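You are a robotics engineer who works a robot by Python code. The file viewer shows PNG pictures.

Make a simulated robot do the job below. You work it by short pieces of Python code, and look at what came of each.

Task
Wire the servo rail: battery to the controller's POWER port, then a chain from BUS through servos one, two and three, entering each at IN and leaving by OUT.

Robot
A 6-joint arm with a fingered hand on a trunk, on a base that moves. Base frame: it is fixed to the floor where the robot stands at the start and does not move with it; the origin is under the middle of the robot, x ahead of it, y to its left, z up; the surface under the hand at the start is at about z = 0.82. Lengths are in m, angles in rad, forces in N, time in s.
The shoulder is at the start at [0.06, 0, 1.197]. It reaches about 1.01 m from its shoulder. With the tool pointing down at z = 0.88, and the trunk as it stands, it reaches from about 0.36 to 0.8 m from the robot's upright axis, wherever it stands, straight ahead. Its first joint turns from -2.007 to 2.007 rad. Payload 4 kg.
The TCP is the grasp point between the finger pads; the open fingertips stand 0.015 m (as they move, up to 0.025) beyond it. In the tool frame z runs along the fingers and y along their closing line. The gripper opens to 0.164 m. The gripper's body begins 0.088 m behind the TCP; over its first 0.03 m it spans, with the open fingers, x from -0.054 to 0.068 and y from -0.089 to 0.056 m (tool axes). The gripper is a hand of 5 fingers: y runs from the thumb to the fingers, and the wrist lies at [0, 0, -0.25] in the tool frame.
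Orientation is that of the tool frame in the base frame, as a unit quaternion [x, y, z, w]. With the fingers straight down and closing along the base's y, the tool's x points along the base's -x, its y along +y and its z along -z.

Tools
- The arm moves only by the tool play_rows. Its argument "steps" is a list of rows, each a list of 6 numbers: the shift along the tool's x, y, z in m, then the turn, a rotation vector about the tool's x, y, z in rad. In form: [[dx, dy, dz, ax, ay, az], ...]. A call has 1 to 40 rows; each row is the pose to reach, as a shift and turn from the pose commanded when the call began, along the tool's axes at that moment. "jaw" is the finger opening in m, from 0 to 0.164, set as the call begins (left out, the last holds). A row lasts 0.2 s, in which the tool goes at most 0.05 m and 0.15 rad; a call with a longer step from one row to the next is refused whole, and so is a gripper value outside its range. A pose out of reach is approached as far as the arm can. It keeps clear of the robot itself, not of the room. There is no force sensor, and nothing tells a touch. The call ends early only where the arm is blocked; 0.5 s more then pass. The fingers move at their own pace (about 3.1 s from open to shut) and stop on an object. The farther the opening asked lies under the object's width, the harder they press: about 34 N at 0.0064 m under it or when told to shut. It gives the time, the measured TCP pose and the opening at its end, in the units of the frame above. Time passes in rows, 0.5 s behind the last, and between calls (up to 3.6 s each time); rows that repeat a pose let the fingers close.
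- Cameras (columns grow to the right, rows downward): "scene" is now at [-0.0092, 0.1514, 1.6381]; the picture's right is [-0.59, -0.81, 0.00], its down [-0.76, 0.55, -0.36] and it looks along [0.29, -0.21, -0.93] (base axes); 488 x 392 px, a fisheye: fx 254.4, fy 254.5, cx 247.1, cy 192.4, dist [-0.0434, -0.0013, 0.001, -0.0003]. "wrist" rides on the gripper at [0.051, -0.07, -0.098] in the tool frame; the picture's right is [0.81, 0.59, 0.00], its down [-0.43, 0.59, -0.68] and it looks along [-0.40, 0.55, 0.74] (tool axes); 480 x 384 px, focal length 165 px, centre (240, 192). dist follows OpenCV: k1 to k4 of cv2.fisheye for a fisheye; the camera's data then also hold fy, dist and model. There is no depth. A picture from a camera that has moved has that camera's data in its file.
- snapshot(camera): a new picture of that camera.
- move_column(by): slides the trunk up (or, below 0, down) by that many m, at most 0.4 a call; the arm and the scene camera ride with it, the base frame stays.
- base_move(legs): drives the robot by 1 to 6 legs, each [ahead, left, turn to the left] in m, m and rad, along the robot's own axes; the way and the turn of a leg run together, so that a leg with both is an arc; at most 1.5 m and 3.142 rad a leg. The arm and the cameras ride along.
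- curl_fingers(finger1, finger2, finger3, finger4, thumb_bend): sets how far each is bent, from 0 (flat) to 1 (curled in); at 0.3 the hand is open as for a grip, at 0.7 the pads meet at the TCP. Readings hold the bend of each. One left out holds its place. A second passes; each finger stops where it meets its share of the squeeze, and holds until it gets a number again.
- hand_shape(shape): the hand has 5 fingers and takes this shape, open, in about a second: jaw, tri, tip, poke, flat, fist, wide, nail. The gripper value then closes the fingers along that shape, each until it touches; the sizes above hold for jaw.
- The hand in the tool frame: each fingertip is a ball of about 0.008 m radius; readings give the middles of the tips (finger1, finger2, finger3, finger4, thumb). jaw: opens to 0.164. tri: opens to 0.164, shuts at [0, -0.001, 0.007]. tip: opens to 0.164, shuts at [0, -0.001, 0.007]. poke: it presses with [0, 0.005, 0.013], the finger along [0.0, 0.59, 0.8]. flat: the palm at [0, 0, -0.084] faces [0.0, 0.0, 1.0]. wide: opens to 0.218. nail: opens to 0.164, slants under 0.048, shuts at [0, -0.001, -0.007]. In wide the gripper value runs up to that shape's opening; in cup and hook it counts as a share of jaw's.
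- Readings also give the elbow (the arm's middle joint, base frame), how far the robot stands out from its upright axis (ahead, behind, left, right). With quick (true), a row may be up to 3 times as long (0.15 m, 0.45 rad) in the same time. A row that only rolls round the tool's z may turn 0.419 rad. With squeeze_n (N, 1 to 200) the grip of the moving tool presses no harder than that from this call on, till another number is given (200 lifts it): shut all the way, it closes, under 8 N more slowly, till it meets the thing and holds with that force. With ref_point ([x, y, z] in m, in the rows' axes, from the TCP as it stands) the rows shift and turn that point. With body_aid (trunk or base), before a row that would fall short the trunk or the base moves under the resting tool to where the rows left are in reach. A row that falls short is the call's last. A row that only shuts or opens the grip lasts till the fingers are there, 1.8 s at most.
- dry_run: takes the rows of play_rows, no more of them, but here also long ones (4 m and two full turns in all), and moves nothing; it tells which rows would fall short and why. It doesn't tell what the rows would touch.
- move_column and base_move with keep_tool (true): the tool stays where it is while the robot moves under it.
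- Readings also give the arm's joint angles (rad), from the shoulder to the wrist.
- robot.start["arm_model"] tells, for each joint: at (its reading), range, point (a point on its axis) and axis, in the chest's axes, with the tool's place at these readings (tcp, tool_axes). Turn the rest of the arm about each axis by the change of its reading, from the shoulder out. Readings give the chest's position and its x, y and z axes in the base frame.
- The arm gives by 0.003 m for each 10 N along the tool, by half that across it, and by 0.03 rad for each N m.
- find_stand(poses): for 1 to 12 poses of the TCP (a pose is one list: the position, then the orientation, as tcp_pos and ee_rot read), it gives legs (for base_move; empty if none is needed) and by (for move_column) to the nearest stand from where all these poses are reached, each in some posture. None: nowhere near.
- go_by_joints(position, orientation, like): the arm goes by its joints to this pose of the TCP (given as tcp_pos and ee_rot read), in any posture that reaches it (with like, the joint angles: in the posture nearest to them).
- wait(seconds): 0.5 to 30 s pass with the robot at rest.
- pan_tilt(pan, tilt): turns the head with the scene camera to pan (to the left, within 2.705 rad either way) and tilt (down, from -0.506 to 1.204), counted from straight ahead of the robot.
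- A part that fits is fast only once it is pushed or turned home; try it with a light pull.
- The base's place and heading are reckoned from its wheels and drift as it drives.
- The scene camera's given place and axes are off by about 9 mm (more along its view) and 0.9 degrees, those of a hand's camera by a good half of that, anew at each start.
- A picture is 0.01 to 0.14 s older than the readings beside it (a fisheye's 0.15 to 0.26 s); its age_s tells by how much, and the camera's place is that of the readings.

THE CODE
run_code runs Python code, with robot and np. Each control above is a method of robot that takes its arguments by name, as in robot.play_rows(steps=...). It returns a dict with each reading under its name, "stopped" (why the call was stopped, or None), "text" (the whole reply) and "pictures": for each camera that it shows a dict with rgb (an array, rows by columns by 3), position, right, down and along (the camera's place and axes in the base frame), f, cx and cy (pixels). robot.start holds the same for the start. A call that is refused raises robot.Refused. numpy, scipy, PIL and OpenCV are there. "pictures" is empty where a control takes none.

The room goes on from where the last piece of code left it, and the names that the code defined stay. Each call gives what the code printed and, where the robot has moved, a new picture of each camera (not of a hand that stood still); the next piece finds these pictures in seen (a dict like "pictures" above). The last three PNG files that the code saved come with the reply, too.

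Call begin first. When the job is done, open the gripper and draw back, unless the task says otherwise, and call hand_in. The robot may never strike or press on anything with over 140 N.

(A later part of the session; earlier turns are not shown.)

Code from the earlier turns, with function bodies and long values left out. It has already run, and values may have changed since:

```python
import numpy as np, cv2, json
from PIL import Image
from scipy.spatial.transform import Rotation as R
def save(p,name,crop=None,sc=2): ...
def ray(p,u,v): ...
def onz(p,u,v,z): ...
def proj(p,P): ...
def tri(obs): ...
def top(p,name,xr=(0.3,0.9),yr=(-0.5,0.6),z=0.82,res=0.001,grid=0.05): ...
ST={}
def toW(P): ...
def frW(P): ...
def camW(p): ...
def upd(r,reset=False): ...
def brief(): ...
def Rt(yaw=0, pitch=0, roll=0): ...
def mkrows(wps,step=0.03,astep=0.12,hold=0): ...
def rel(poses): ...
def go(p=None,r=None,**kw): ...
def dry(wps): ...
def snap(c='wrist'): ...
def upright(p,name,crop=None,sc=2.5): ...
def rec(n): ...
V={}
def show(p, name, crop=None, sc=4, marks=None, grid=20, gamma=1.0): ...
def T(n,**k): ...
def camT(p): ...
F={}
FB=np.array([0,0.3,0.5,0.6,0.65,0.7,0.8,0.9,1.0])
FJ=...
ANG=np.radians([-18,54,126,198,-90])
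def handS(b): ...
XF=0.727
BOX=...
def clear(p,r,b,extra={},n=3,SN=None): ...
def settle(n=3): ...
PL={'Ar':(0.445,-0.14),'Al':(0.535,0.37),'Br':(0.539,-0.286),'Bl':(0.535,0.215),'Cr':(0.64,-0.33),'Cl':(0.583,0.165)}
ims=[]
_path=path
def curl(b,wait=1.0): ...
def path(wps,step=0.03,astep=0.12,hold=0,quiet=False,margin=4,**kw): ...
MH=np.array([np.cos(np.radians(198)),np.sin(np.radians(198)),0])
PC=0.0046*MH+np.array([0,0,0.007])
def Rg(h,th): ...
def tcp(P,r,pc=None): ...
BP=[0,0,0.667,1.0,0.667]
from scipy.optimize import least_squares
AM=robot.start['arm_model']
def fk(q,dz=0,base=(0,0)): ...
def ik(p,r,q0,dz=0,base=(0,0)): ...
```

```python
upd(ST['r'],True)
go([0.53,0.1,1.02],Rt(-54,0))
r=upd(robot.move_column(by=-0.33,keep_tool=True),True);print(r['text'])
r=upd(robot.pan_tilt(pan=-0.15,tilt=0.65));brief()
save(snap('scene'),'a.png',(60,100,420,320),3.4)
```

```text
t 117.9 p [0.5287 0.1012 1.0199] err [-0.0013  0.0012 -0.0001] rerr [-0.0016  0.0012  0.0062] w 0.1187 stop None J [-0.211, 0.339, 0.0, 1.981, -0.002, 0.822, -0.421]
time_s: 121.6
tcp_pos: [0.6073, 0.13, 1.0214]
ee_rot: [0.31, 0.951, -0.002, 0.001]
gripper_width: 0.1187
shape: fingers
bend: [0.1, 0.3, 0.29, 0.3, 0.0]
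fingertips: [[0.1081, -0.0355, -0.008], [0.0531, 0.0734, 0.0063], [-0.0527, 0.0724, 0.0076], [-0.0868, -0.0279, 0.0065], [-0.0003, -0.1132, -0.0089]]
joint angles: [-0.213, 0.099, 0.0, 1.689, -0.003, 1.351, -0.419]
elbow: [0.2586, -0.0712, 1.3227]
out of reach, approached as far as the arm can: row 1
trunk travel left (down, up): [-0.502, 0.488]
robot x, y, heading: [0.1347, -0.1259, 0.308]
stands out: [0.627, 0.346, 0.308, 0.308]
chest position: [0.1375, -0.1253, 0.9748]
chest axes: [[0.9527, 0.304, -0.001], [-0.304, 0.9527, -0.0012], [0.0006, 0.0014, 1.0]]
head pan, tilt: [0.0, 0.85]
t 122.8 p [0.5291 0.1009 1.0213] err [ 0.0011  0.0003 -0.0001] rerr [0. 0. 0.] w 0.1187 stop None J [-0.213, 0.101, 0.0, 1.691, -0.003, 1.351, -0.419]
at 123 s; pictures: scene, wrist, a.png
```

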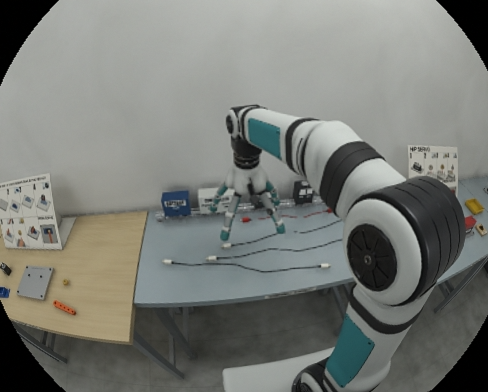

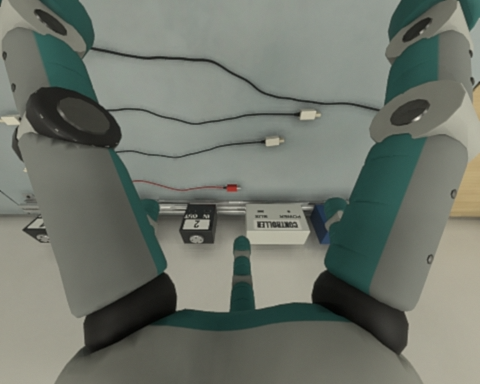

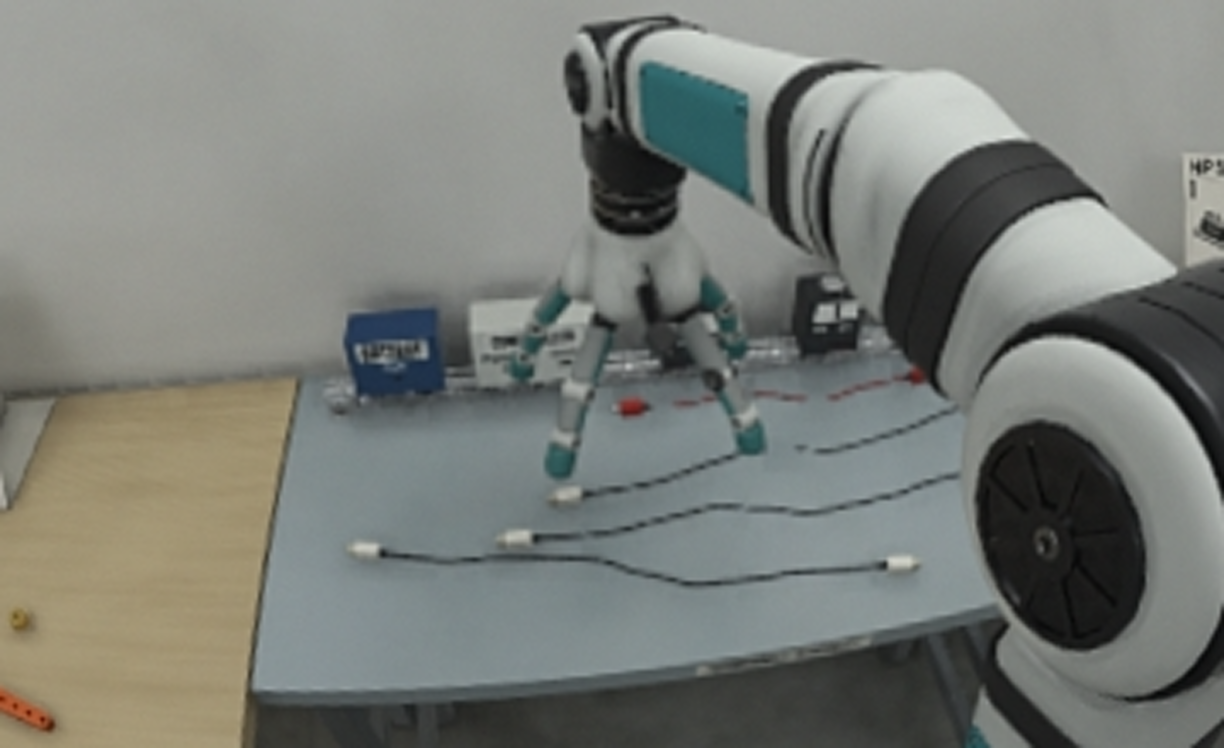

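```python
_bb=np.linspace(0,1,201);_rz=np.stack([np.interp(_bb,FB,FJ[:,4]),np.interp(_bb,FB,FJ[:,5])],1)
def bends():
    o=[]
    for i,t in enumerate(ST['r']['fingertips']):
        rz=np.array([t[0]*np.cos(ANG[i])+t[1]*np.sin(ANG[i]),t[2]]);o.append(_bb[np.linalg.norm(_rz-rz,axis=1).argmin()])
    return o
def path(wps,step=0.03,astep=0.12,hold=0,quiet=False,margin=4,**kw):
    SN=handS(bends())
    c=min([clear(p,r,None,SN=SN,n=1)[0] for p,r in mkrows(wps,0.005,0.04)])
    if c[0]<margin: raise RuntimeError('clearance %s'%(c,))
    return _path(wps,step,astep,hold,quiet,**kw)
def gop(P,r=None,**kw):
    r=ST['cR'] if r is None else r
    return go(tcp(P,r),r,**kw)
curl([0,0,0.3,1.0,0.3],1.5)
curl([None,None,0.62,None,0.62],1.0);print(ST['r']['fingertips'],bends())
go([0.55,0.1,0.95],Rt(-100,0))
gop([0.62,0.15,0.92],Rg(0,35))
r=upd(robot.move_column(by=-0.09,keep_tool=True),True);print(r['text'])
gop([0.69,0.18,0.875],Rg(0,35),hold=3)
V['m']=snap();show(V['m'],'a.png',None,2.5)
```

```text
[[0.1098, -0.0359, -0.0086], [0.0699, 0.0952, -0.0113], [-0.0147, 0.0194, 0.0067], [0.0198, 0.0069, -0.0467], [0.0, -0.0242, 0.0061]] [np.float64(0.025), np.float64(0.0), np.float64(0.62), np.float64(1.0), np.float64(0.62)]
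t 129.5 p [0.5496 0.0987 0.9485] err [-0.0004 -0.0013 -0.0015] rerr [-0.001   0.0017 -0.0062] w 0.0966 stop None J [-0.201, 0.201, 0.0, 1.751, 0.0, 1.194, 0.382]
t 132.1 p [0.6195 0.1493 0.925 ] err [-0.0002 -0.0007 -0.0034] rerr [-0.0028 -0.0028 -0.0048] w 0.0966 stop None J [-0.346, 0.119, 0.0, 2.03, -0.469, 0.454, 1.974]
time_s: 134.2
tcp_pos: [0.6797, 0.205, 0.9277]
ee_rot: [0.908, 0.292, 0.302, 0.001]
gripper_width: 0.0966
shape: fingers
bend: [0.09, 0.01, 0.62, 1.0, 0.62]
fingertips: [[0.1098, -0.0359, -0.0086], [0.0699, 0.0952, -0.0113], [-0.0147, 0.0194, 0.0067], [0.0198, 0.0069, -0.0467], [0.0, -0.0242, 0.0061]]
joint angles: [-0.346, 0.024, 0.0, 1.899, -0.328, 0.66, 1.806]
elbow: [0.2313, -0.0793, 1.2339]
trunk travel left (down, up): [-0.412, 0.578]
robot x, y, heading: [0.1347, -0.1259, 0.308]
stands out: [0.703, 0.346, 0.308, 0.308]
chest position: [0.1366, -0.124, 0.8835]
chest axes: [[0.9527, 0.304, -0.0009], [-0.304, 0.9527, -0.0013], [0.0005, 0.0015, 1.0]]
head pan, tilt: [-0.15, 0.649]
t 135.4 p [0.6911 0.1772 0.8834] err [ 0.0014 -0.0028  0.    ] rerr [ 0.0042 -0.0007 -0.0005] w 0.0966 stop None J [-0.349, 0.264, 0.0, 1.719, -0.349, 0.604, 1.841]
at 135 s; pictures: scene, wrist, a.png
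```

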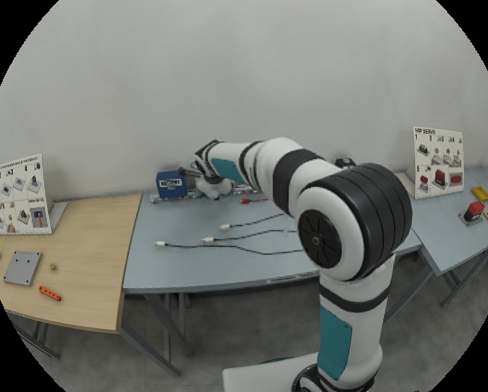

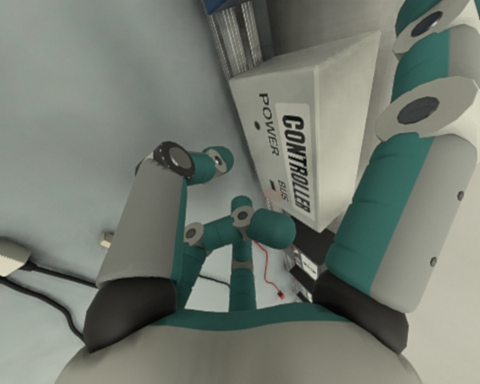

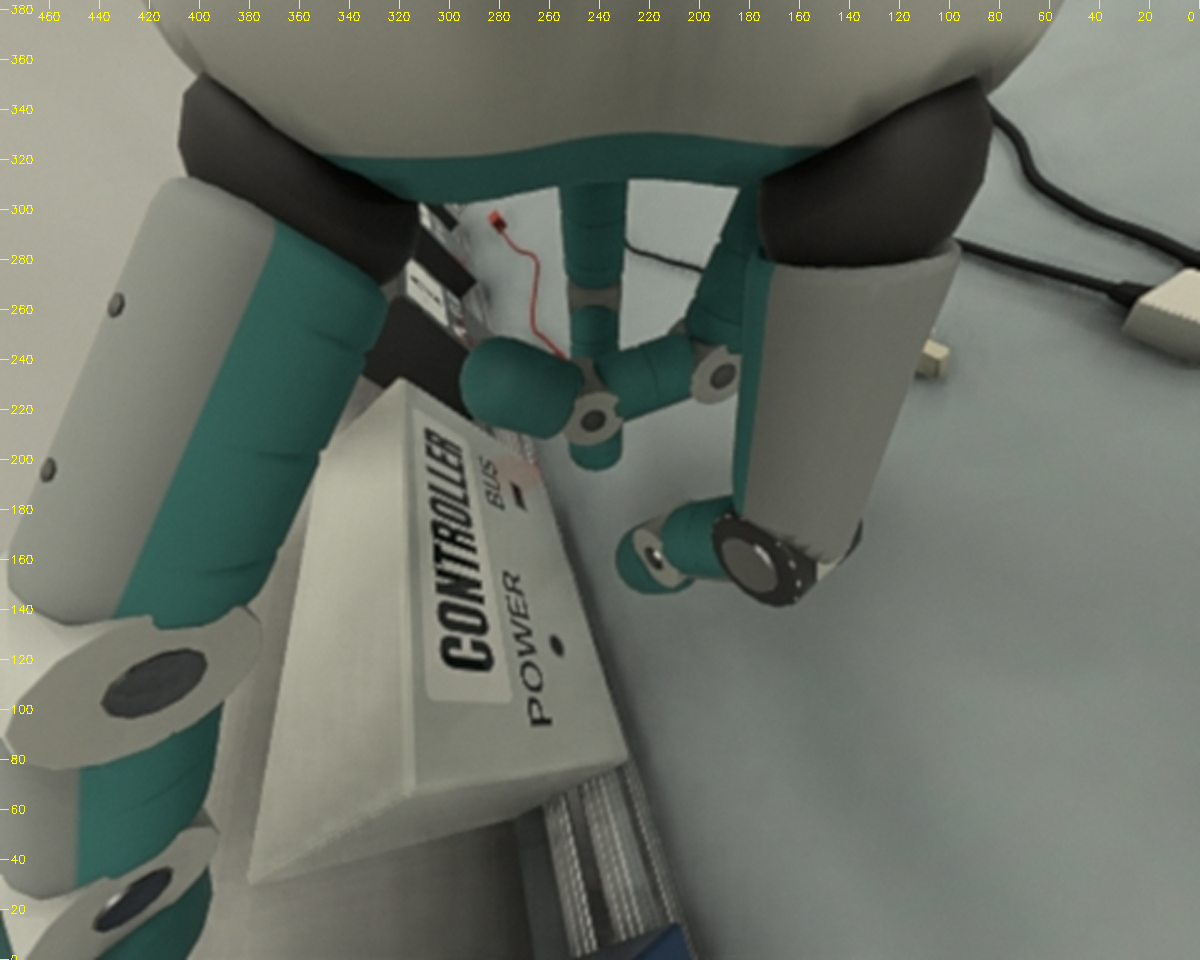

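```python
CV=['c','d','e','m']
for i,(P,r) in enumerate([([0.67,0.15,0.88],Rg(0,45)),([0.66,0.2,0.89],Rg(0,20)),([0.66,0.17,0.89],Rg(35,35)),([0.65,0.21,0.90],Rg(70,30)),([0.66,0.15,0.90],Rg(-25,35)),([0.63,0.16,0.90],Rt(-125,25)),([0.62,0.17,0.90],Rt(-100,20)),([0.62,0.17,0.93],Rt(-110,0)),([0.66,0.14,0.875],Rg(0,35))]):
    gop(P,r,hold=4);k='n%d'%i;V[k]=snap();CV.append(k)
def face(p,yr,zr=(0.84,0.93),x=None,res=0.0003):
    ys=np.arange(yr[1],yr[0],-res);zs=np.arange(zr[1],zr[0],-res)
    Y,Z=np.meshgrid(ys,zs);uv=proj(p,np.stack([np.full_like(Y,XF if x is None else x),Y,Z],-1)).astype(np.float32)
    return cv2.remap(p['rgb'],uv[...,0],uv[...,1],cv2.INTER_CUBIC)
ims=[face(V[k],(0.105,0.255),res=0.0004) for k in CV];ims+=[ims[0]*0]*(15-len(ims))
Image.fromarray(np.vstack([np.hstack(ims[i:i+3]) for i in range(0,15,3)])).save('a.png')
```

```text
t 136.7 p [0.6677 0.1477 0.8865] err [-0.0006 -0.0023 -0.0017] rerr [-0.0016  0.0035 -0.0005] w 0.0966 stop None J [-0.33, 0.126, 0.0, 1.957, -0.67, 0.38, 2.131]
t 138.4 p [0.6635 0.1996 0.8972] err [ 0.0016 -0.0004 -0.001 ] rerr [-0.002  -0.0028 -0.0054] w 0.0966 stop None J [-0.368, 0.332, 0.0, 1.513, -0.155, 0.972, 1.698]
t 140.5 p [0.6603 0.1686 0.8977] err [ 0.0005 -0.0013 -0.0007] rerr [ 0.001  -0.0033 -0.0038] w 0.0966 stop None J [-0.176, 0.175, 0.0, 1.798, 0.414, 0.641, 0.56]
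t 142.6 p [0.6503 0.2095 0.9062] err [ 0.0002 -0.0009 -0.0022] rerr [0.0024 0.0001 0.0018] w 0.0966 stop None J [-0.164, 0.34, 0.0, 1.524, 0.525, 1.065, -0.01]
t 146.3 p [0.6605 0.147  0.9068] err [ 0.0008 -0.0031 -0.0016] rerr [ 0.0013 -0.0039 -0.    ] w 0.0966 stop None J [-0.417, 0.232, 0.0, 1.698, -0.6, 0.871, 2.428]
t 149.0 p [0.6309 0.1624 0.9058] err [ 0.0005 -0.0004 -0.0021] rerr [-0.0002  0.0024  0.0006] w 0.0966 stop None J [-0.333, 0.159, 0.0, 1.737, -0.185, 0.84, 1.042]
t 150.7 p [0.6211 0.1731 0.9062] err [ 0.0015 -0.001  -0.0011] rerr [-0.001   0.001   0.0014] w 0.0966 stop None J [-0.349, 0.192, 0.0, 1.679, -0.145, 0.946, 0.59]
time_s: 152.0
tcp_pos: [0.6759, 0.2275, 0.9328]
ee_rot: [0.717, 0.697, 0.016, 0.007]
gripper_width: 0.0966
shape: fingers
bend: [0.09, 0.01, 0.62, 1.0, 0.62]
fingertips: [[0.1098, -0.0359, -0.0086], [0.0699, 0.0952, -0.0113], [-0.0147, 0.0194, 0.0067], [0.0198, 0.0069, -0.0467], [0.0, -0.0242, 0.0061]]
joint angles: [-0.302, 0.393, 0.0, 1.302, -0.009, 1.412, 0.639]
elbow: [0.3339, -0.0111, 1.1946]
out of reach, approached as far as the arm can: row 4 (row 4: joint 5 at its end (1 is at the shoulder); short by 0.004 m and 0.035 rad)
joints allow a turn about the tool's z of: [2.269, -3.491]
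trunk travel left (down, up): [-0.412, 0.578]
robot x, y, heading: [0.1347, -0.126, 0.308]
stands out: [0.746, 0.346, 0.308, 0.308]
chest position: [0.137, -0.1238, 0.8835]
chest axes: [[0.9527, 0.304, -0.0014], [-0.304, 0.9527, -0.0014], [0.001, 0.0018, 1.0]]
head pan, tilt: [-0.15, 0.649]
Traceback (most recent call last):
  File "code21", line 15, in gop
    return go(tcp(P,r),r,**kw)
  File "code4", line 48, in go
    return path([(ST['cp'] if p is None else p,ST['cR'] if r is None else r)],**kw)
  File "code21", line 12, in path
    return _path(wps,step,astep,hold,quiet,**kw)
  File "code17", line 13, in path
    upd(r,True);print(r['text']);raise RuntimeError('move ended early')
                                 ^^^^^^^^^^^^^^^^^^^^^^^^^^^^^^^^^^^^^^
RuntimeError: move ended early
at 152 s; pictures: scene, wrist
```

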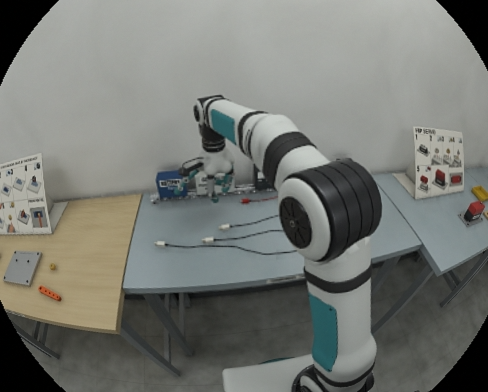

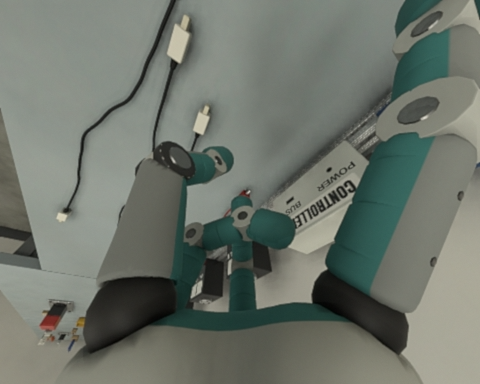

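```python
def path(wps,step=0.03,astep=0.12,hold=0,quiet=False,margin=4,check=True,**kw):
    SN=handS(bends())
    c=min([clear(p,r,None,SN=SN,n=1)[0] for p,r in mkrows(wps,0.005,0.04)])
    if c[0]<margin: raise RuntimeError('clearance %s'%(c,))
    if check:
        ps=mkrows(wps,0.04,0.14);ps=ps if len(ps)<=40 else [ps[i] for i in np.linspace(0,len(ps)-1,40).astype(int)]
        t=robot.dry_run(steps=rel(ps))['text']
        if 'every row is in reach' not in t: raise RuntimeError(t)
    return _path(wps,step,astep,hold,quiet,**kw)
settle();V['n7']=snap();CV.append('n7')
gop([0.66,0.14,0.875],Rg(0,35),hold=4);V['n8']=snap();CV.append('n8')
def face(p,yr,zr=(0.84,0.93),x=None,res=0.0003):
    ys=np.arange(yr[1],yr[0],-res);zs=np.arange(zr[1],zr[0],-res)
    Y,Z=np.meshgrid(ys,zs);uv=proj(p,np.stack([np.full_like(Y,XF if x is None else x),Y,Z],-1)).astype(np.float32)
    return cv2.remap(p['rgb'],uv[...,0],uv[...,1],cv2.INTER_CUBIC)
ims=[face(V[k],(0.105,0.255),res=0.0004) for k in CV];ims+=[ims[0]*0]*(15-len(ims))
Image.fromarray(np.vstack([np.hstack(ims[i:i+3]) for i in range(0,15,3)])).save('a.png');print(CV)
```

```text
t 155.5 p [0.6593 0.1399 0.8826] err [-0.0004 -0.0001 -0.0008] rerr [ 0.0036 -0.0005  0.0013] w 0.0966 stop None J [-0.295, 0.154, 0.0, 1.861, -0.314, 0.559, 1.772]
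['c', 'd', 'e', 'm', 'n0', 'n1', 'n2', 'n3', 'n4', 'n5', 'n6', 'n7', 'n8']
at 156 s; pictures: scene, wrist, a.png
```

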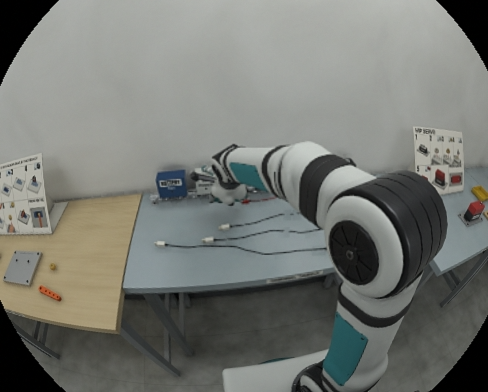

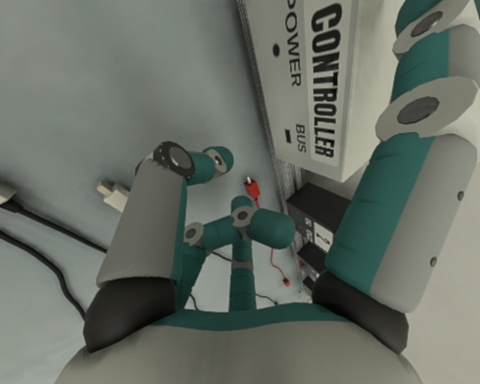

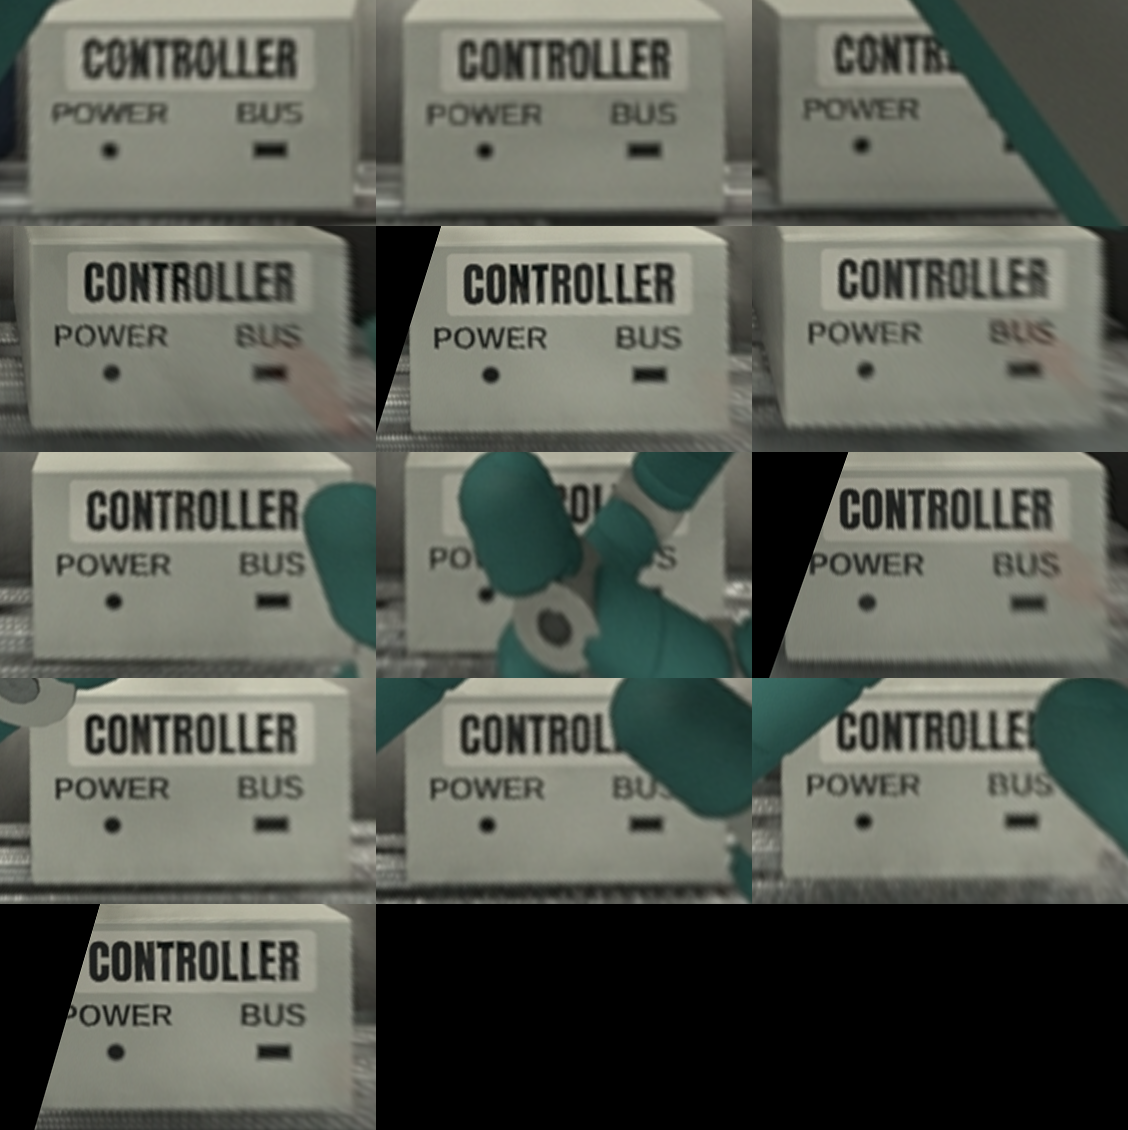

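```python
RES=0.0003
def gray(im): return cv2.cvtColor(im,cv2.COLOR_RGB2GRAY).astype(np.float32)
def patch(p,y,z,hy,hz,x=None):
    ny,nz=int(round(hy/RES)),int(round(hz/RES))
    Y,Z=np.meshgrid(y-np.arange(-ny,ny+1)*RES,z-np.arange(-nz,nz+1)*RES)
    uv=proj(p,np.stack([np.full_like(Y,XF if x is None else x),Y,Z],-1)).astype(np.float32)
    return cv2.remap(gray(p['rgb']),uv[...,0],uv[...,1],cv2.INTER_CUBIC)
def match(p,tpl,y,z,hy,hz,srch=0.005,x=None):
    im=cv2.GaussianBlur(patch(p,y,z,hy+srch,hz+srch,x),(0,0),1.5)
    m=cv2.matchTemplate(im,cv2.GaussianBlur(tpl,(0,0),2.0),cv2.TM_CCOEFF_NORMED)
    i,j=np.unravel_index(m.argmax(),m.shape)
    if i in(0,m.shape[0]-1) or j in(0,m.shape[1]-1): return None,0
    di=(m[i-1,j]-m[i+1,j])/(2*(m[i-1,j]-2*m[i,j]+m[i+1,j]));dj=(m[i,j-1]-m[i,j+1])/(2*(m[i,j-1]-2*m[i,j]+m[i,j+1]))
    yy=y-(j+dj-(m.shape[1]-1)/2)*RES;zz=z-(i+di-(m.shape[0]-1)/2)*RES
    return proj(p,[XF if x is None else x,yy,zz]),m[i,j]
FE=[(0.2093,0.8705,0.007,0.007),(0.1455,0.8705,0.011,0.007),(0.222,0.885,0.012,0.007),(0.197,0.885,0.012,0.007),(0.146,0.885,0.016,0.007),(0.208,0.907,0.014,0.011),(0.18,0.907,0.014,0.011),(0.148,0.907,0.014,0.011)]
OBS=[]
for j,f in enumerate(FE):
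    tp=patch(V['n0'],*f);row=[]
    for k in CV:
        uv,sc_=match(V[k],tp,*f);row.append(round(float(sc_),2))
        if sc_>0.88: OBS.append((k,j,uv))
    print(row)
def Cm(p): return np.array([p['right'],p['down'],p['along']]).T
def adj(p,d,f=None):
    M=Cm(p);q=dict(p);q['position']=p['position']+M@d[:3];M=M@R.from_rotvec(d[3:6]).as_matrix()
    q['right'],q['down'],q['along']=M.T
    if f: q['f']=f
    return q
nF=len(FE)
def unpack(x): return x[:6],x[6],x[7:9],x[9:9+2*nF].reshape(-1,2),x[9+2*nF:].reshape(-1,6)
def res(x):
    he,df,pl,pts,dv=unpack(x);cams={k:adj(V[k],he+dv[i],165.4+df) for i,k in enumerate(CV)}
    o=[(proj(cams[k],[pl[0]+pl[1]*(pts[j,0]-0.18),*pts[j]])-uv)/0.2 for k,j,uv in OBS]
    return np.r_[np.ravel(o),(dv/[.0008,.0008,.0008,.002,.002,.002]).ravel(),he/[.003,.003,.004,.006,.006,.006],df/1.0,pl[1]/0.01]
x0=np.r_[np.zeros(7),XF,0,np.array(FE)[:,:2].ravel(),np.zeros(6*len(CV))]
so=least_squares(res,x0,x_scale='jac',loss='soft_l1');he,df,pl,pts,dv=unpack(so.x)
sd=np.sqrt(np.diag(np.linalg.inv(so.jac.T@so.jac)))
print('he',he,sd[:6],'df',df,sd[6],'plane',pl,sd[7:9]);print(pts,sd[9:11]);print(dv*1000);print(np.std(so.fun[:2*len(OBS)])*0.2)
```

```text
[0.99, 0.99, 0.99, 1.0, 1.0, 0.99, 1.0, 0.71, 1.0, 1.0, 0.99, 0.99, 1.0]
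[1.0, 1.0, 0.42, 0.99, 1.0, 0.99, 0.99, 0.33, 0.99, 1.0, 1.0, 1.0, 1.0]
[0.91, 0.9, 0.91, 0.97, 0.99, 0.97, 0.98, 0.78, 0.59, 0.98, 0.98, 0.98, 0.45]
[0.89, 0.92, 0.92, 0.96, 0.99, 0.94, 0.97, 0.0, 0.97, 0.97, 0.97, 0.96, 0.97]
[0.95, 0.95, 0.28, 0.92, 1.0, 0.9, 0.94, 0.3, 0.96, 0.97, 0.41, 0.61, 0.98]
[0.94, 0.95, 0.95, 0.98, 0.99, 0.98, 0.98, 0.36, 0.97, 0.99, 0.98, 0.89, 0.89]
[0.93, 0.92, 0.65, 0.97, 0.99, 0.95, 0.98, 0.41, 0.98, 0.98, 0.98, 0.97, 0.98]
[0.97, 0.96, 0.0, 0.98, 1.0, 0.95, 0.98, 0.0, 0.98, 0.98, 0.34, 0.72, 0.98]
he [-0.0012  0.      0.001   0.0078 -0.0007  0.0047] [0.0007 0.001  0.0015 0.0029 0.0029 0.0035] df 0.002346458314859436 0.6395455462307392 plane [0.7281 0.0035] [0.0009 0.0047]
[[0.2097 0.8682]
 [0.1453 0.868 ]
 [0.2225 0.8829]
 [0.1971 0.8828]
 [0.1456 0.8826]
 [0.2081 0.9051]
 [0.1797 0.9049]
 [0.1474 0.9048]] [0.0006 0.0015]
[[ 0.079   0.3396  0.2896 -0.5677 -0.4135 -0.2921]
 [-0.3349  0.8917 -0.5023 -0.9685 -0.6042  0.3673]
 [ 0.2704 -0.1554  0.1037  0.1995  0.5761  0.2038]
 [ 0.2354  0.5024  0.2124  0.2839  0.5494  0.1951]
 [-0.1009  0.3196 -0.2389  0.261  -0.3448  0.417 ]
 [-0.0496 -0.8337  0.2735  1.1334 -0.0486 -0.2223]
 [ 0.4254  0.4443 -0.1986 -0.9334  0.4356 -0.0492]
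 [-0.     -0.     -0.     -0.     -0.      0.    ]
 [ 0.1542 -0.5145  0.3754  0.9068  0.1655  0.9469]
 [-0.2111 -0.1315  0.2156  0.1934 -0.1944 -0.2016]
 [-0.1605 -0.1638 -0.1183  0.3099 -0.1781 -0.0879]
 [-0.0298 -0.5621  0.0968  0.1284  0.0327 -0.8282]
 [-0.3487 -0.104  -0.604  -0.3939 -0.0466  0.0034]]
0.05422453331586057
at 156 s; pictures: none, as the robot has not moved
```

```python
HE=he.copy();XF=0.728
VR=dict(V)
for k in V: V[k]=adj(VR[k],HE)
def snap(c='wrist'):
    p=camW(robot.snapshot(camera=c)['pictures'][c]);p['tp']=ST['p'].copy();p['tR']=ST['R'];p['tips']=np.array(ST['r']['fingertips']);p['bends']=bends()
    return adj(p,HE) if c=='wrist' else p
CT0=dict(position=np.array([0.0513,-0.0703,-0.0985]),right=np.array([0.8090,0.5878,0]),f=165.4,cx=240.,cy=192.)
al=np.mean([camT(VR[k])['along'] for k in VR],0);print(al,np.mean([camT(VR[k])['position'] for k in VR],0),np.std([camT(VR[k])['position'] for k in VR],0),np.mean([camT(VR[k])['right'] for k in VR],0))
CT0['position']=np.mean([camT(VR[k])['position'] for k in VR],0)
CT0['along']=np.array([-0.5878*0.6770,0.8090*0.6770,0.7360]);CT0['along']/=np.linalg.norm(CT0['along']);CT0['down']=np.cross(CT0['along'],CT0['right'])
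CT=adj(CT0,HE)
def circ(c,X,rad,n=24):
    d=X-c['position'];d/=np.linalg.norm(d);a=np.cross(d,[0.3,0.5,0.8]);a/=np.linalg.norm(a);b=np.cross(d,a)
    t=np.linspace(0,2*np.pi,n,endpoint=False)[:,None];return proj(c,X+rad*(a*np.cos(t)+b*np.sin(t)))
ims=[]
for p,crop in((snap(),(190,135,310,255)),(F[0.7],(190,135,310,255)),(F[0.6],(190,135,310,255)),(F[0.9],(190,165,310,285))):
    ims.append(show(p,None,crop,5,marks=np.vstack([circ(CT,t,0.008) for t in p['tips']]),grid=10))
Image.fromarray(np.vstack([np.hstack(ims[:2]),np.hstack(ims[2:])])).save('a.png')
T('top rear near',h=(311.3,10.3),i=(330.5,69.3),j=(249.8,38.5),l=(242.5,111))
T('top rear far',h=(305,35.3),i=(322.7,90.7),j=(248.8,64.8),l=(228,112.5))
T('top front near',h=(273.3,10.5),i=(290.7,69.8),j=(204,39.5),l=(240.5,82.5))
T('top front far',h=(271.3,36.4),i=(287.4,91.6),j=(208.3,66.6),l=(222.3,86))
T('bot front near',h=(272.7,3),i=(289,60.8),j=(206.5,29.6),l=(240.3,71.7))
```

```text
[-0.3985  0.5479  0.7355] [ 0.0512 -0.0703 -0.0988] [0.0008 0.0008 0.0008] [ 0.8087  0.5882 -0.0001]
top rear near [ 0.5329 -0.2751  0.8324] [[0.5, 1.1], [0.7, 0.5], [-0.3, 0.8], [1.0, -1.3]]
top rear far [ 0.5447 -0.2751  0.8327] [[0.5, 0.6], [0.3, 0.3], [0.1, 1.8], [1.3, -1.3]]
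top front near [ 0.533  -0.2989  0.8326] [[1.2, 1.3], [0.7, 0.4], [-0.5, 1.1], [1.4, -2.0]]
top front far [ 0.5453 -0.2983  0.8333] [[0.9, 0.9], [0.2, 0.8], [0.4, 2.2], [2.2, -2.4]]
bot front near [ 0.5326 -0.2984  0.8202] [[0.8, 0.9], [0.0, -0.0], [0.3, 2.0], [1.5, -1.3]]
at 156 s; pictures: a.png
```

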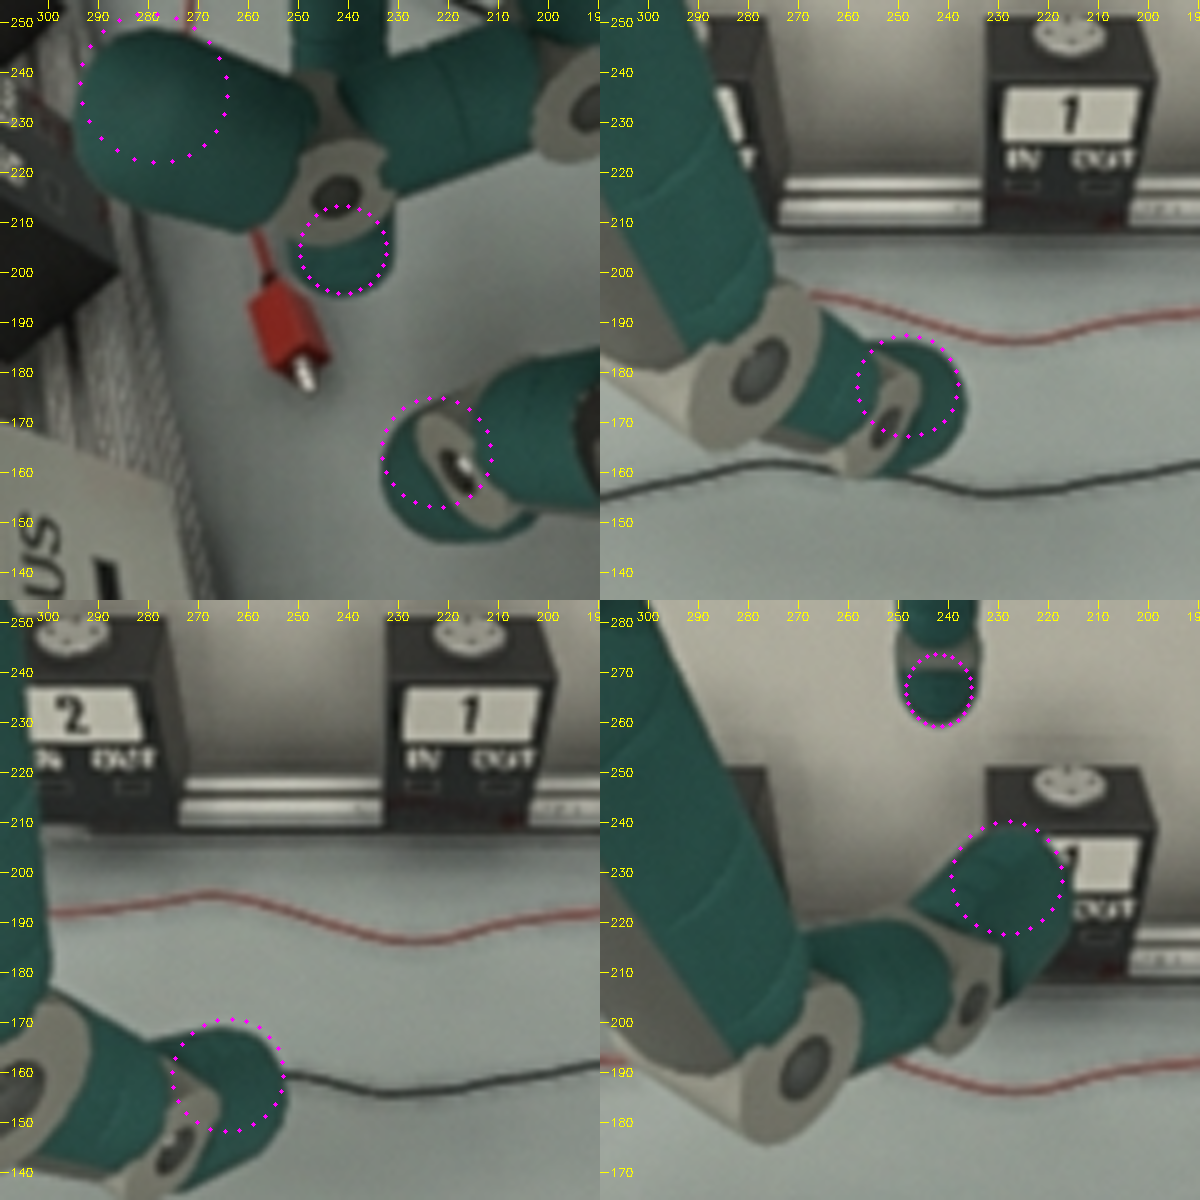

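```python
from scipy.ndimage import map_coordinates, gaussian_filter
DIM={'w':np.array([0.012,0.006,0.006,0.009,0.005,0.002]),'r':np.array([0.011,0.006,0.006,0.010,0.002,0.002])}
def boxedges(lo,hi,skipx=None):
    E=[]
    for ax in range(3):
        a,b=[i for i in range(3) if i!=ax]
        for sa in(-1,1):
            for sb in(-1,1):
                p=np.zeros(3);q=np.zeros(3);p[ax]=lo[ax];q[ax]=hi[ax]
                p[a]=q[a]=hi[a] if sa>0 else lo[a];p[b]=q[b]=hi[b] if sb>0 else lo[b]
                n1=np.zeros(3);n1[a]=sa;n2=np.zeros(3);n2[b]=sb
                if skipx is not None and (n1[0]==skipx or n2[0]==skipx): continue
                E.append((p,q,n1,n2))
    return E
def hitbox(o,P,lo,hi):
    d=P-o
    with np.errstate(divide='ignore',invalid='ignore'):
        t1=(lo-o)/d;t2=(hi-o)/d
    tn=np.minimum(t1,t2).max(1);tf=np.maximum(t1,t2).min(1)
    return (tn<tf)&(tn<0.99)&(tf>0)
def plugpts(kind,dim,o,ns=9):
    # sample points (plug frame), tangents, silhouette flag, seen from o (plug frame)
    L,Wd,H,nl,nw,nh=dim;blo,bhi=np.array([-L,-Wd,-H]),np.array([L,Wd,H]);nlo,nhi=np.array([L,-nw,-nh]),np.array([L+nl,nw,nh])
    P=[];Tn=[];S=[];ID=[]
    def add(p,q,sil,id_,n,m=0.15):
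        for t in np.linspace(m,1-m,n): P.append(p+(q-p)*t);Tn.append((q-p)/np.linalg.norm(q-p));S.append(sil);ID.append(id_)
    for p,q,n1,n2 in boxedges(blo,bhi):
        v1,v2=(o-p)@n1>0,(o-p)@n2>0
        if v1 or v2: add(p,q,v1!=v2,0,max(3,int(np.linalg.norm(q-p)/0.0018)))
    if kind=='w':
        for p,q,n1,n2 in boxedges(nlo,nhi,-1):
            v1,v2=(o-p)@n1>0,(o-p)@n2>0
            if v1!=v2:
                if n1[0]>0 or n2[0]>0:
                    sh=-(n1+n2)*0.0003;p=p+sh;q=q+sh
                add(p,q,True,1,max(2,int(np.linalg.norm(q-p)/0.0015)),0.22)
    else:
        s_=np.cross([1,0,0],o-[L,0,0]);s_/=np.linalg.norm(s_)
        for sg in(-1,1): add(np.array([L,0,0])+sg*nw*s_,np.array([L+nl,0,0])+sg*nw*s_,True,1,5,0.2)
    P,Tn,S,ID=map(np.array,(P,Tn,S,ID));g=0.0008
    occ=np.where(ID==1,hitbox(o,P,blo-g*np.array([1,1,1]),bhi+g*np.array([-0.1,1,1])),hitbox(o,P,nlo-g*np.array([0,1,1]),nhi+g)|hitbox(o,P,np.array([-L-0.009,-0.004,-0.004]),np.array([-L,0.004,0.004])))
    return P,Tn,S,ID,~occ
def fingermask(p):
    im=p['rgb'].astype(float);teal=(im[...,1]>1.35*im[...,0]+3)&(im[...,2]>1.25*im[...,0])
    m=teal.astype(np.uint8)
    return cv2.dilate(m,np.ones((3,3),np.uint8))>0
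def occl(p,X,grow=0.0012):
    # X in the camera's frame of reference (W or tool); hand spheres in front of it
    if 'bends' not in p: return np.zeros(len(X),bool)
    S,N=handS(p['bends']);k=[i for i,n in enumerate(N) if n[0]=='f'];S=S[k]
    C=S[:,:3] if p.get('intool') else p['tR'].apply(S[:,:3])+p['tp']
    o=p['position'];d=X-o;Ln=np.linalg.norm(d,axis=1);d=d/Ln[:,None];t=d@(C-o).T
    dist=np.sqrt(np.maximum(((C-o)**2).sum(1)[None]-t**2,0))
    return ((dist<S[:,3]+grow)&(t<Ln[:,None]+0.002)).any(1)
def edges(p,kind,dim,pos,rot,srch):
    o=rot.inv().apply(p['position']-pos);P,Tn,S,ID,ok=plugpts(kind,dim,o)
    X=rot.apply(P)+pos;uv=proj(p,X);t=proj(p,X+0.001*rot.apply(Tn))-uv;t/=np.linalg.norm(t,axis=1)[:,None]+1e-9;nn=np.stack([-t[:,1],t[:,0]],1)
    ok=ok&~occl(p,X)
    if 'fl' not in p: p['fl']=gaussian_filter(p['rgb'].astype(float),(0.4,0.4,0));p['fm']=fingermask(p)
    ss=np.arange(-srch-0.5,srch+0.51,0.25);G=uv[:,None]+ss[None,:,None]*nn[:,None]
    pr=sum(np.stack([map_coordinates(p['fl'][...,c],[G[...,1]+w*t[:,None,1],G[...,0]+w*t[:,None,0]],order=3,mode='nearest') for c in range(3)],-1) for w in(-0.5,0.5))/2
    g=np.linalg.norm(pr[:,4:]-pr[:,:-4],axis=2);s2=ss[2:-2];gw=g*np.exp(-0.5*(s2/(srch*0.9))**2);i=gw.argmax(1)
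    for _ in range(4):
        ii=np.clip(i,1,len(s2)-2);a=np.arange(len(i));i=ii+np.argmax(np.stack([g[a,ii-1],g[a,ii],g[a,ii+1]],1),1)-1
    ok&=(i>0)&(i<len(s2)-1);i=np.clip(i,1,len(s2)-2)
    off=s2[i]+0.25*np.clip((g[a,i-1]-g[a,i+1])/(2*(g[a,i-1]-2*g[a,i]+g[a,i+1])-1e-9),-1,1);st=g[a,i]
    w=np.clip((st-4)/16,0,1)*np.where(S,1,0.4)*ok
    return dict(P=P,ID=ID,q=uv+off[:,None]*nn,n=nn,w=w,o=o)
def fitplug(views,kind,pos,rot,sp=(0.005,0.005,0.005),sr=(0.1,0.1,0.1),srch=(3,2,1.5,1.5),dims=False,axes=None,verbose=True):
    pos0,rot0=np.array(pos,float),rot;dim=DIM[kind].copy();x=np.zeros(12 if dims else 6);A=np.eye(3) if axes is None else axes
    def un(x): return pos0+x[:3],rot0*R.from_rotvec(x[3:6]),(DIM[kind]+x[6:] if dims else DIM[kind])
    for sr_ in srch:
        pos,rot,dim=un(x);Es=[edges(p,kind,dim,pos,rot,sr_) for p in views]
        def f(x):
            pos,rot,dm=un(x);o=[]
            for p,E in zip(views,Es):
                P=E['P']
                if dims: P=np.where(E['ID'][:,None]==0,P*dm[:3]/dim[:3],np.c_[dm[0]+(P[:,0]-dim[0])*dm[3]/dim[3],P[:,1]*dm[4]/dim[4],P[:,2]*dm[5 if kind=='w' else 4]/dim[5 if kind=='w' else 4]])
                o.append(((proj(p,rot.apply(P)+pos)-E['q'])*E['n']).sum(1)*E['w']/0.4)
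            e=np.concatenate(o);e=np.sign(e)*np.sqrt(2*np.log1p(e*e/2))
            return np.r_[e,(A@x[:3])/sp,x[3:6]/sr,x[6:]/0.002]
        so=least_squares(f,x,x_scale=np.r_[[0.001]*3,[0.05]*3,[0.001]*(len(x)-6)]);x=so.x
    pos,rot,dim=un(x);cov=np.linalg.inv(so.jac.T@so.jac);n=sum((E['w']>0.2).sum() for E in Es)
    if verbose: print('fit',pos,'rpy',rot.as_euler('xyz',degrees=True).round(1),'n',n,'rms',round(np.sqrt((so.fun[:-len(x)]**2).sum()/max(n,1))*0.4,2),'sd',np.sqrt(np.diag(cov))[:6]*[1e3,1e3,1e3,57,57,57],dim if dims else '')
    return pos,rot,dict(cov=cov,n=n,cost=so.cost,dim=dim)
def overlay(p,kind,pos,rot,half=35,sc=8,name=None,extra=None,gamma=1.0,center=None):
    o=rot.inv().apply(p['position']-pos);P,Tn,S,ID,ok=plugpts(kind,DIM[kind],o);X=rot.apply(P)+pos;ok=ok&~occl(p,X)
    m=proj(p,np.vstack([X[ok],pos+rot.apply([DIM[kind][0]+DIM[kind][3],0,0])]))
    if extra is not None: m=np.vstack([m,extra])
    u,v=(proj(p,pos+rot.apply([0.004,0,0])) if center is None else np.array(center)).astype(int);u=np.clip(u,half,480-half);v=np.clip(v,half,384-half)
    return show(p,name,(u-half,v-half,u+half,v+half),sc,marks=m,grid=10,gamma=gamma)
def Rp(h,roll=0): return R.from_euler('xyz',[roll,0,h],degrees=True)
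def sheet(ims,name,n=3):
    ims=list(ims)+[ims[0]*0]*(-len(ims)%n);Image.fromarray(np.vstack([np.hstack(ims[i:i+n]) for i in range(0,len(ims),n)])).save(name)
ZT=0.8205;ims=[]
for k,(x,y),h in (('h',(0.539,-0.287),-88),('i',(0.539,-0.287),-88),('j',(0.539,-0.287),-88),('k',(0.539,-0.287),-88),('l',(0.539,-0.287),-88)):
    pos,rot,inf=fitplug([V[k]],'w',[x,y,ZT+0.006],Rp(h,90),sp=(0.004,0.004,0.0005),sr=(0.02,0.1,0.02),srch=(4,3,2,1.5),dims=True)
    DIM0=DIM['w'];DIM['w']=inf['dim'];ims.append(overlay(V[k],'w',pos,rot,40,5));DIM['w']=DIM0
for k in('c','n8','b','d'):
    pos,rot,inf=fitplug([V[k]],'r',[0.696,0.082,ZT+0.006],Rp(90),sp=(0.004,0.004,0.0005),sr=(0.02,0.02,0.1),srch=(4,3,2,1.5),dims=True)
    DIM0=DIM['r'];DIM['r']=inf['dim'];ims.append(overlay(V[k],'r',pos,rot,20,10));DIM['r']=DIM0
sheet(ims,'a.png')
```

```text
fit [ 0.5382 -0.2874  0.8265] rpy [ 90.6  -0.2 -88.5] n 85 rms 0.18 sd [0.1505 0.1362 0.4993 0.8522 0.3241 0.8319] [0.0116 0.0071 0.0061 0.0091 0.0053 0.0025]
fit [ 0.5386 -0.2872  0.8265] rpy [ 91.2  -0.7 -89.3] n 87 rms 0.23 sd [0.2117 0.1986 0.4985 0.7808 0.4306 0.8594] [0.0116 0.0067 0.0062 0.0092 0.0062 0.0022]
fit [ 0.5396 -0.2871  0.8265] rpy [ 90.2  -0.2 -89.1] n 75 rms 0.24 sd [0.161  0.0668 0.4993 1.1226 0.3736 1.0662] [0.0122 0.0003 0.0066 0.0096 0.0012 0.002 ]
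fit [ 0.5396 -0.2866  0.8265] rpy [ 90.1  -0.1 -89. ] n 81 rms 0.12 sd [0.3108 0.096  0.4983 1.0903 0.7082 0.9021] [0.0119 0.0059 0.0066 0.0092 0.0064 0.0019]
fit [ 0.5401 -0.2857  0.8265] rpy [ 90.1  -0.3 -89. ] n 88 rms 0.11 sd [0.0569 0.3825 0.4977 0.6559 0.2673 1.1002] [0.0123 0.0059 0.0064 0.0109 0.0067 0.0023]
fit [0.6916 0.0803 0.8264] rpy [ 0.3  0.9 90.4] n 88 rms 0.19 sd [0.6524 0.149  0.4937 1.1338 0.819  1.463 ] [0.0116 0.0004 0.0104 0.01   0.     0.002 ]
fit [0.6939 0.0809 0.8265] rpy [-0.2 -0.  89.2] n 79 rms 0.24 sd [0.2515 0.5255 0.4958 1.0382 1.085  0.7843] [0.0119 0.0062 0.0057 0.01   0.0013 0.002 ]
fit [0.6905 0.0791 0.8264] rpy [-0.1 -0.2 91.8] n 72 rms 0.12 sd [0.6439 0.3003 0.4931 1.0909 1.0038 1.5444] [0.0114 0.0061 0.0058 0.01   0.     0.002 ]
fit [0.6916 0.0828 0.8264] rpy [-0.3 -0.  92.4] n 70 rms 0.17 sd [0.6534 0.4067 0.4915 1.0436 1.0483 1.5794] [0.0113 0.0059 0.006  0.01   0.     0.002 ]
at 156 s; pictures: a.png
```

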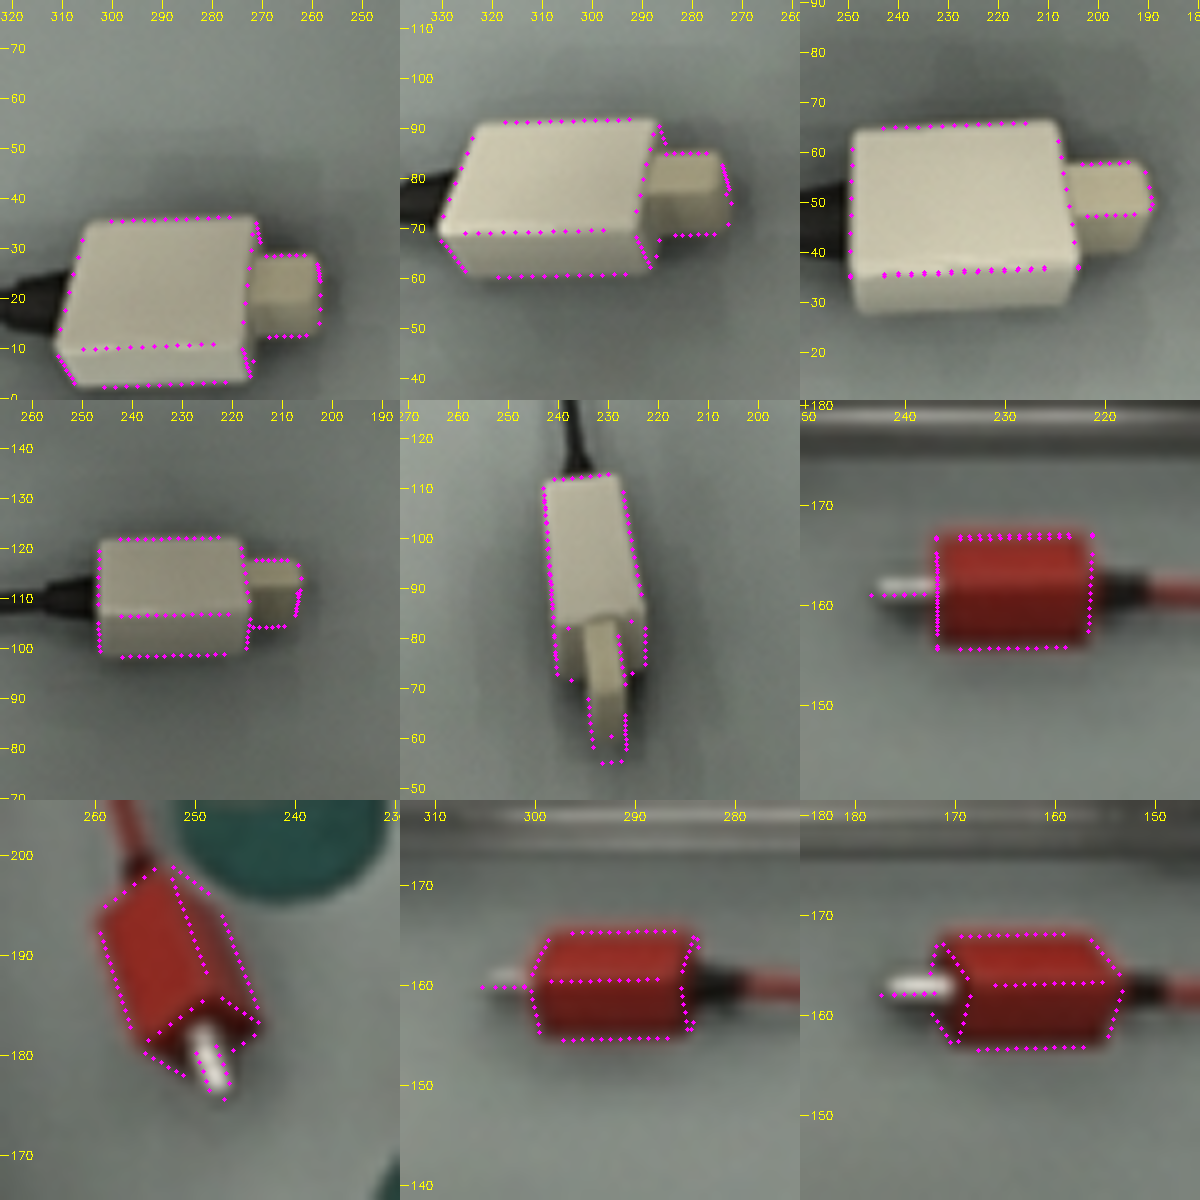

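```python
DIM={'w':np.array([0.0119,0.0064,0.0064,0.0092,0.0055,0.0022]),'r':np.array([0.0119,0.0063,0.0063,0.0095,0.002,0.002])}
ZT=0.820;ZP=ZT+0.0065
BOX['table']=([0.385,-1.5,0.7],[0.9,1.5,ZT]);BOX['wall']=([0.801,-2,0],[1.2,2,2])
gop([0.58,0.06,0.90],Rg(20,25),quiet=True)
curl([None,None,0.3,None,0.0],1.0);curl([0,0,0.3,0,0],2.0)
print(ST['r']['fingertips'])
PB=np.array(ST['r']['fingertips'][2])
go([0.58,0.04,0.87],Rt(-54,5),hold=3)
def gob(P,r=None,**kw):
    r=ST['cR'] if r is None else r
    return go(tcp(P,r,PB),r,**kw)
w=snap();top(w,'a.png',xr=(0.5,0.78),yr=(-0.2,0.3),z=0.822,res=0.0004,grid=0.02)
```

```text
[[0.1098, -0.0359, -0.0086], [0.0699, 0.0952, -0.0113], [-0.0523, 0.0727, 0.0068], [-0.1101, -0.0359, -0.0101], [0.0, -0.1191, -0.0133]]
t 165.6 p [0.5815 0.0405 0.8702] err [0.0015 0.0005 0.0002] rerr [-0.0024 -0.0048  0.001 ] w 0.1232 stop None J [-0.079, 0.19, 0.0, 1.735, -0.01, 1.124, -0.546]
at 166 s; pictures: scene, wrist, a.png
```

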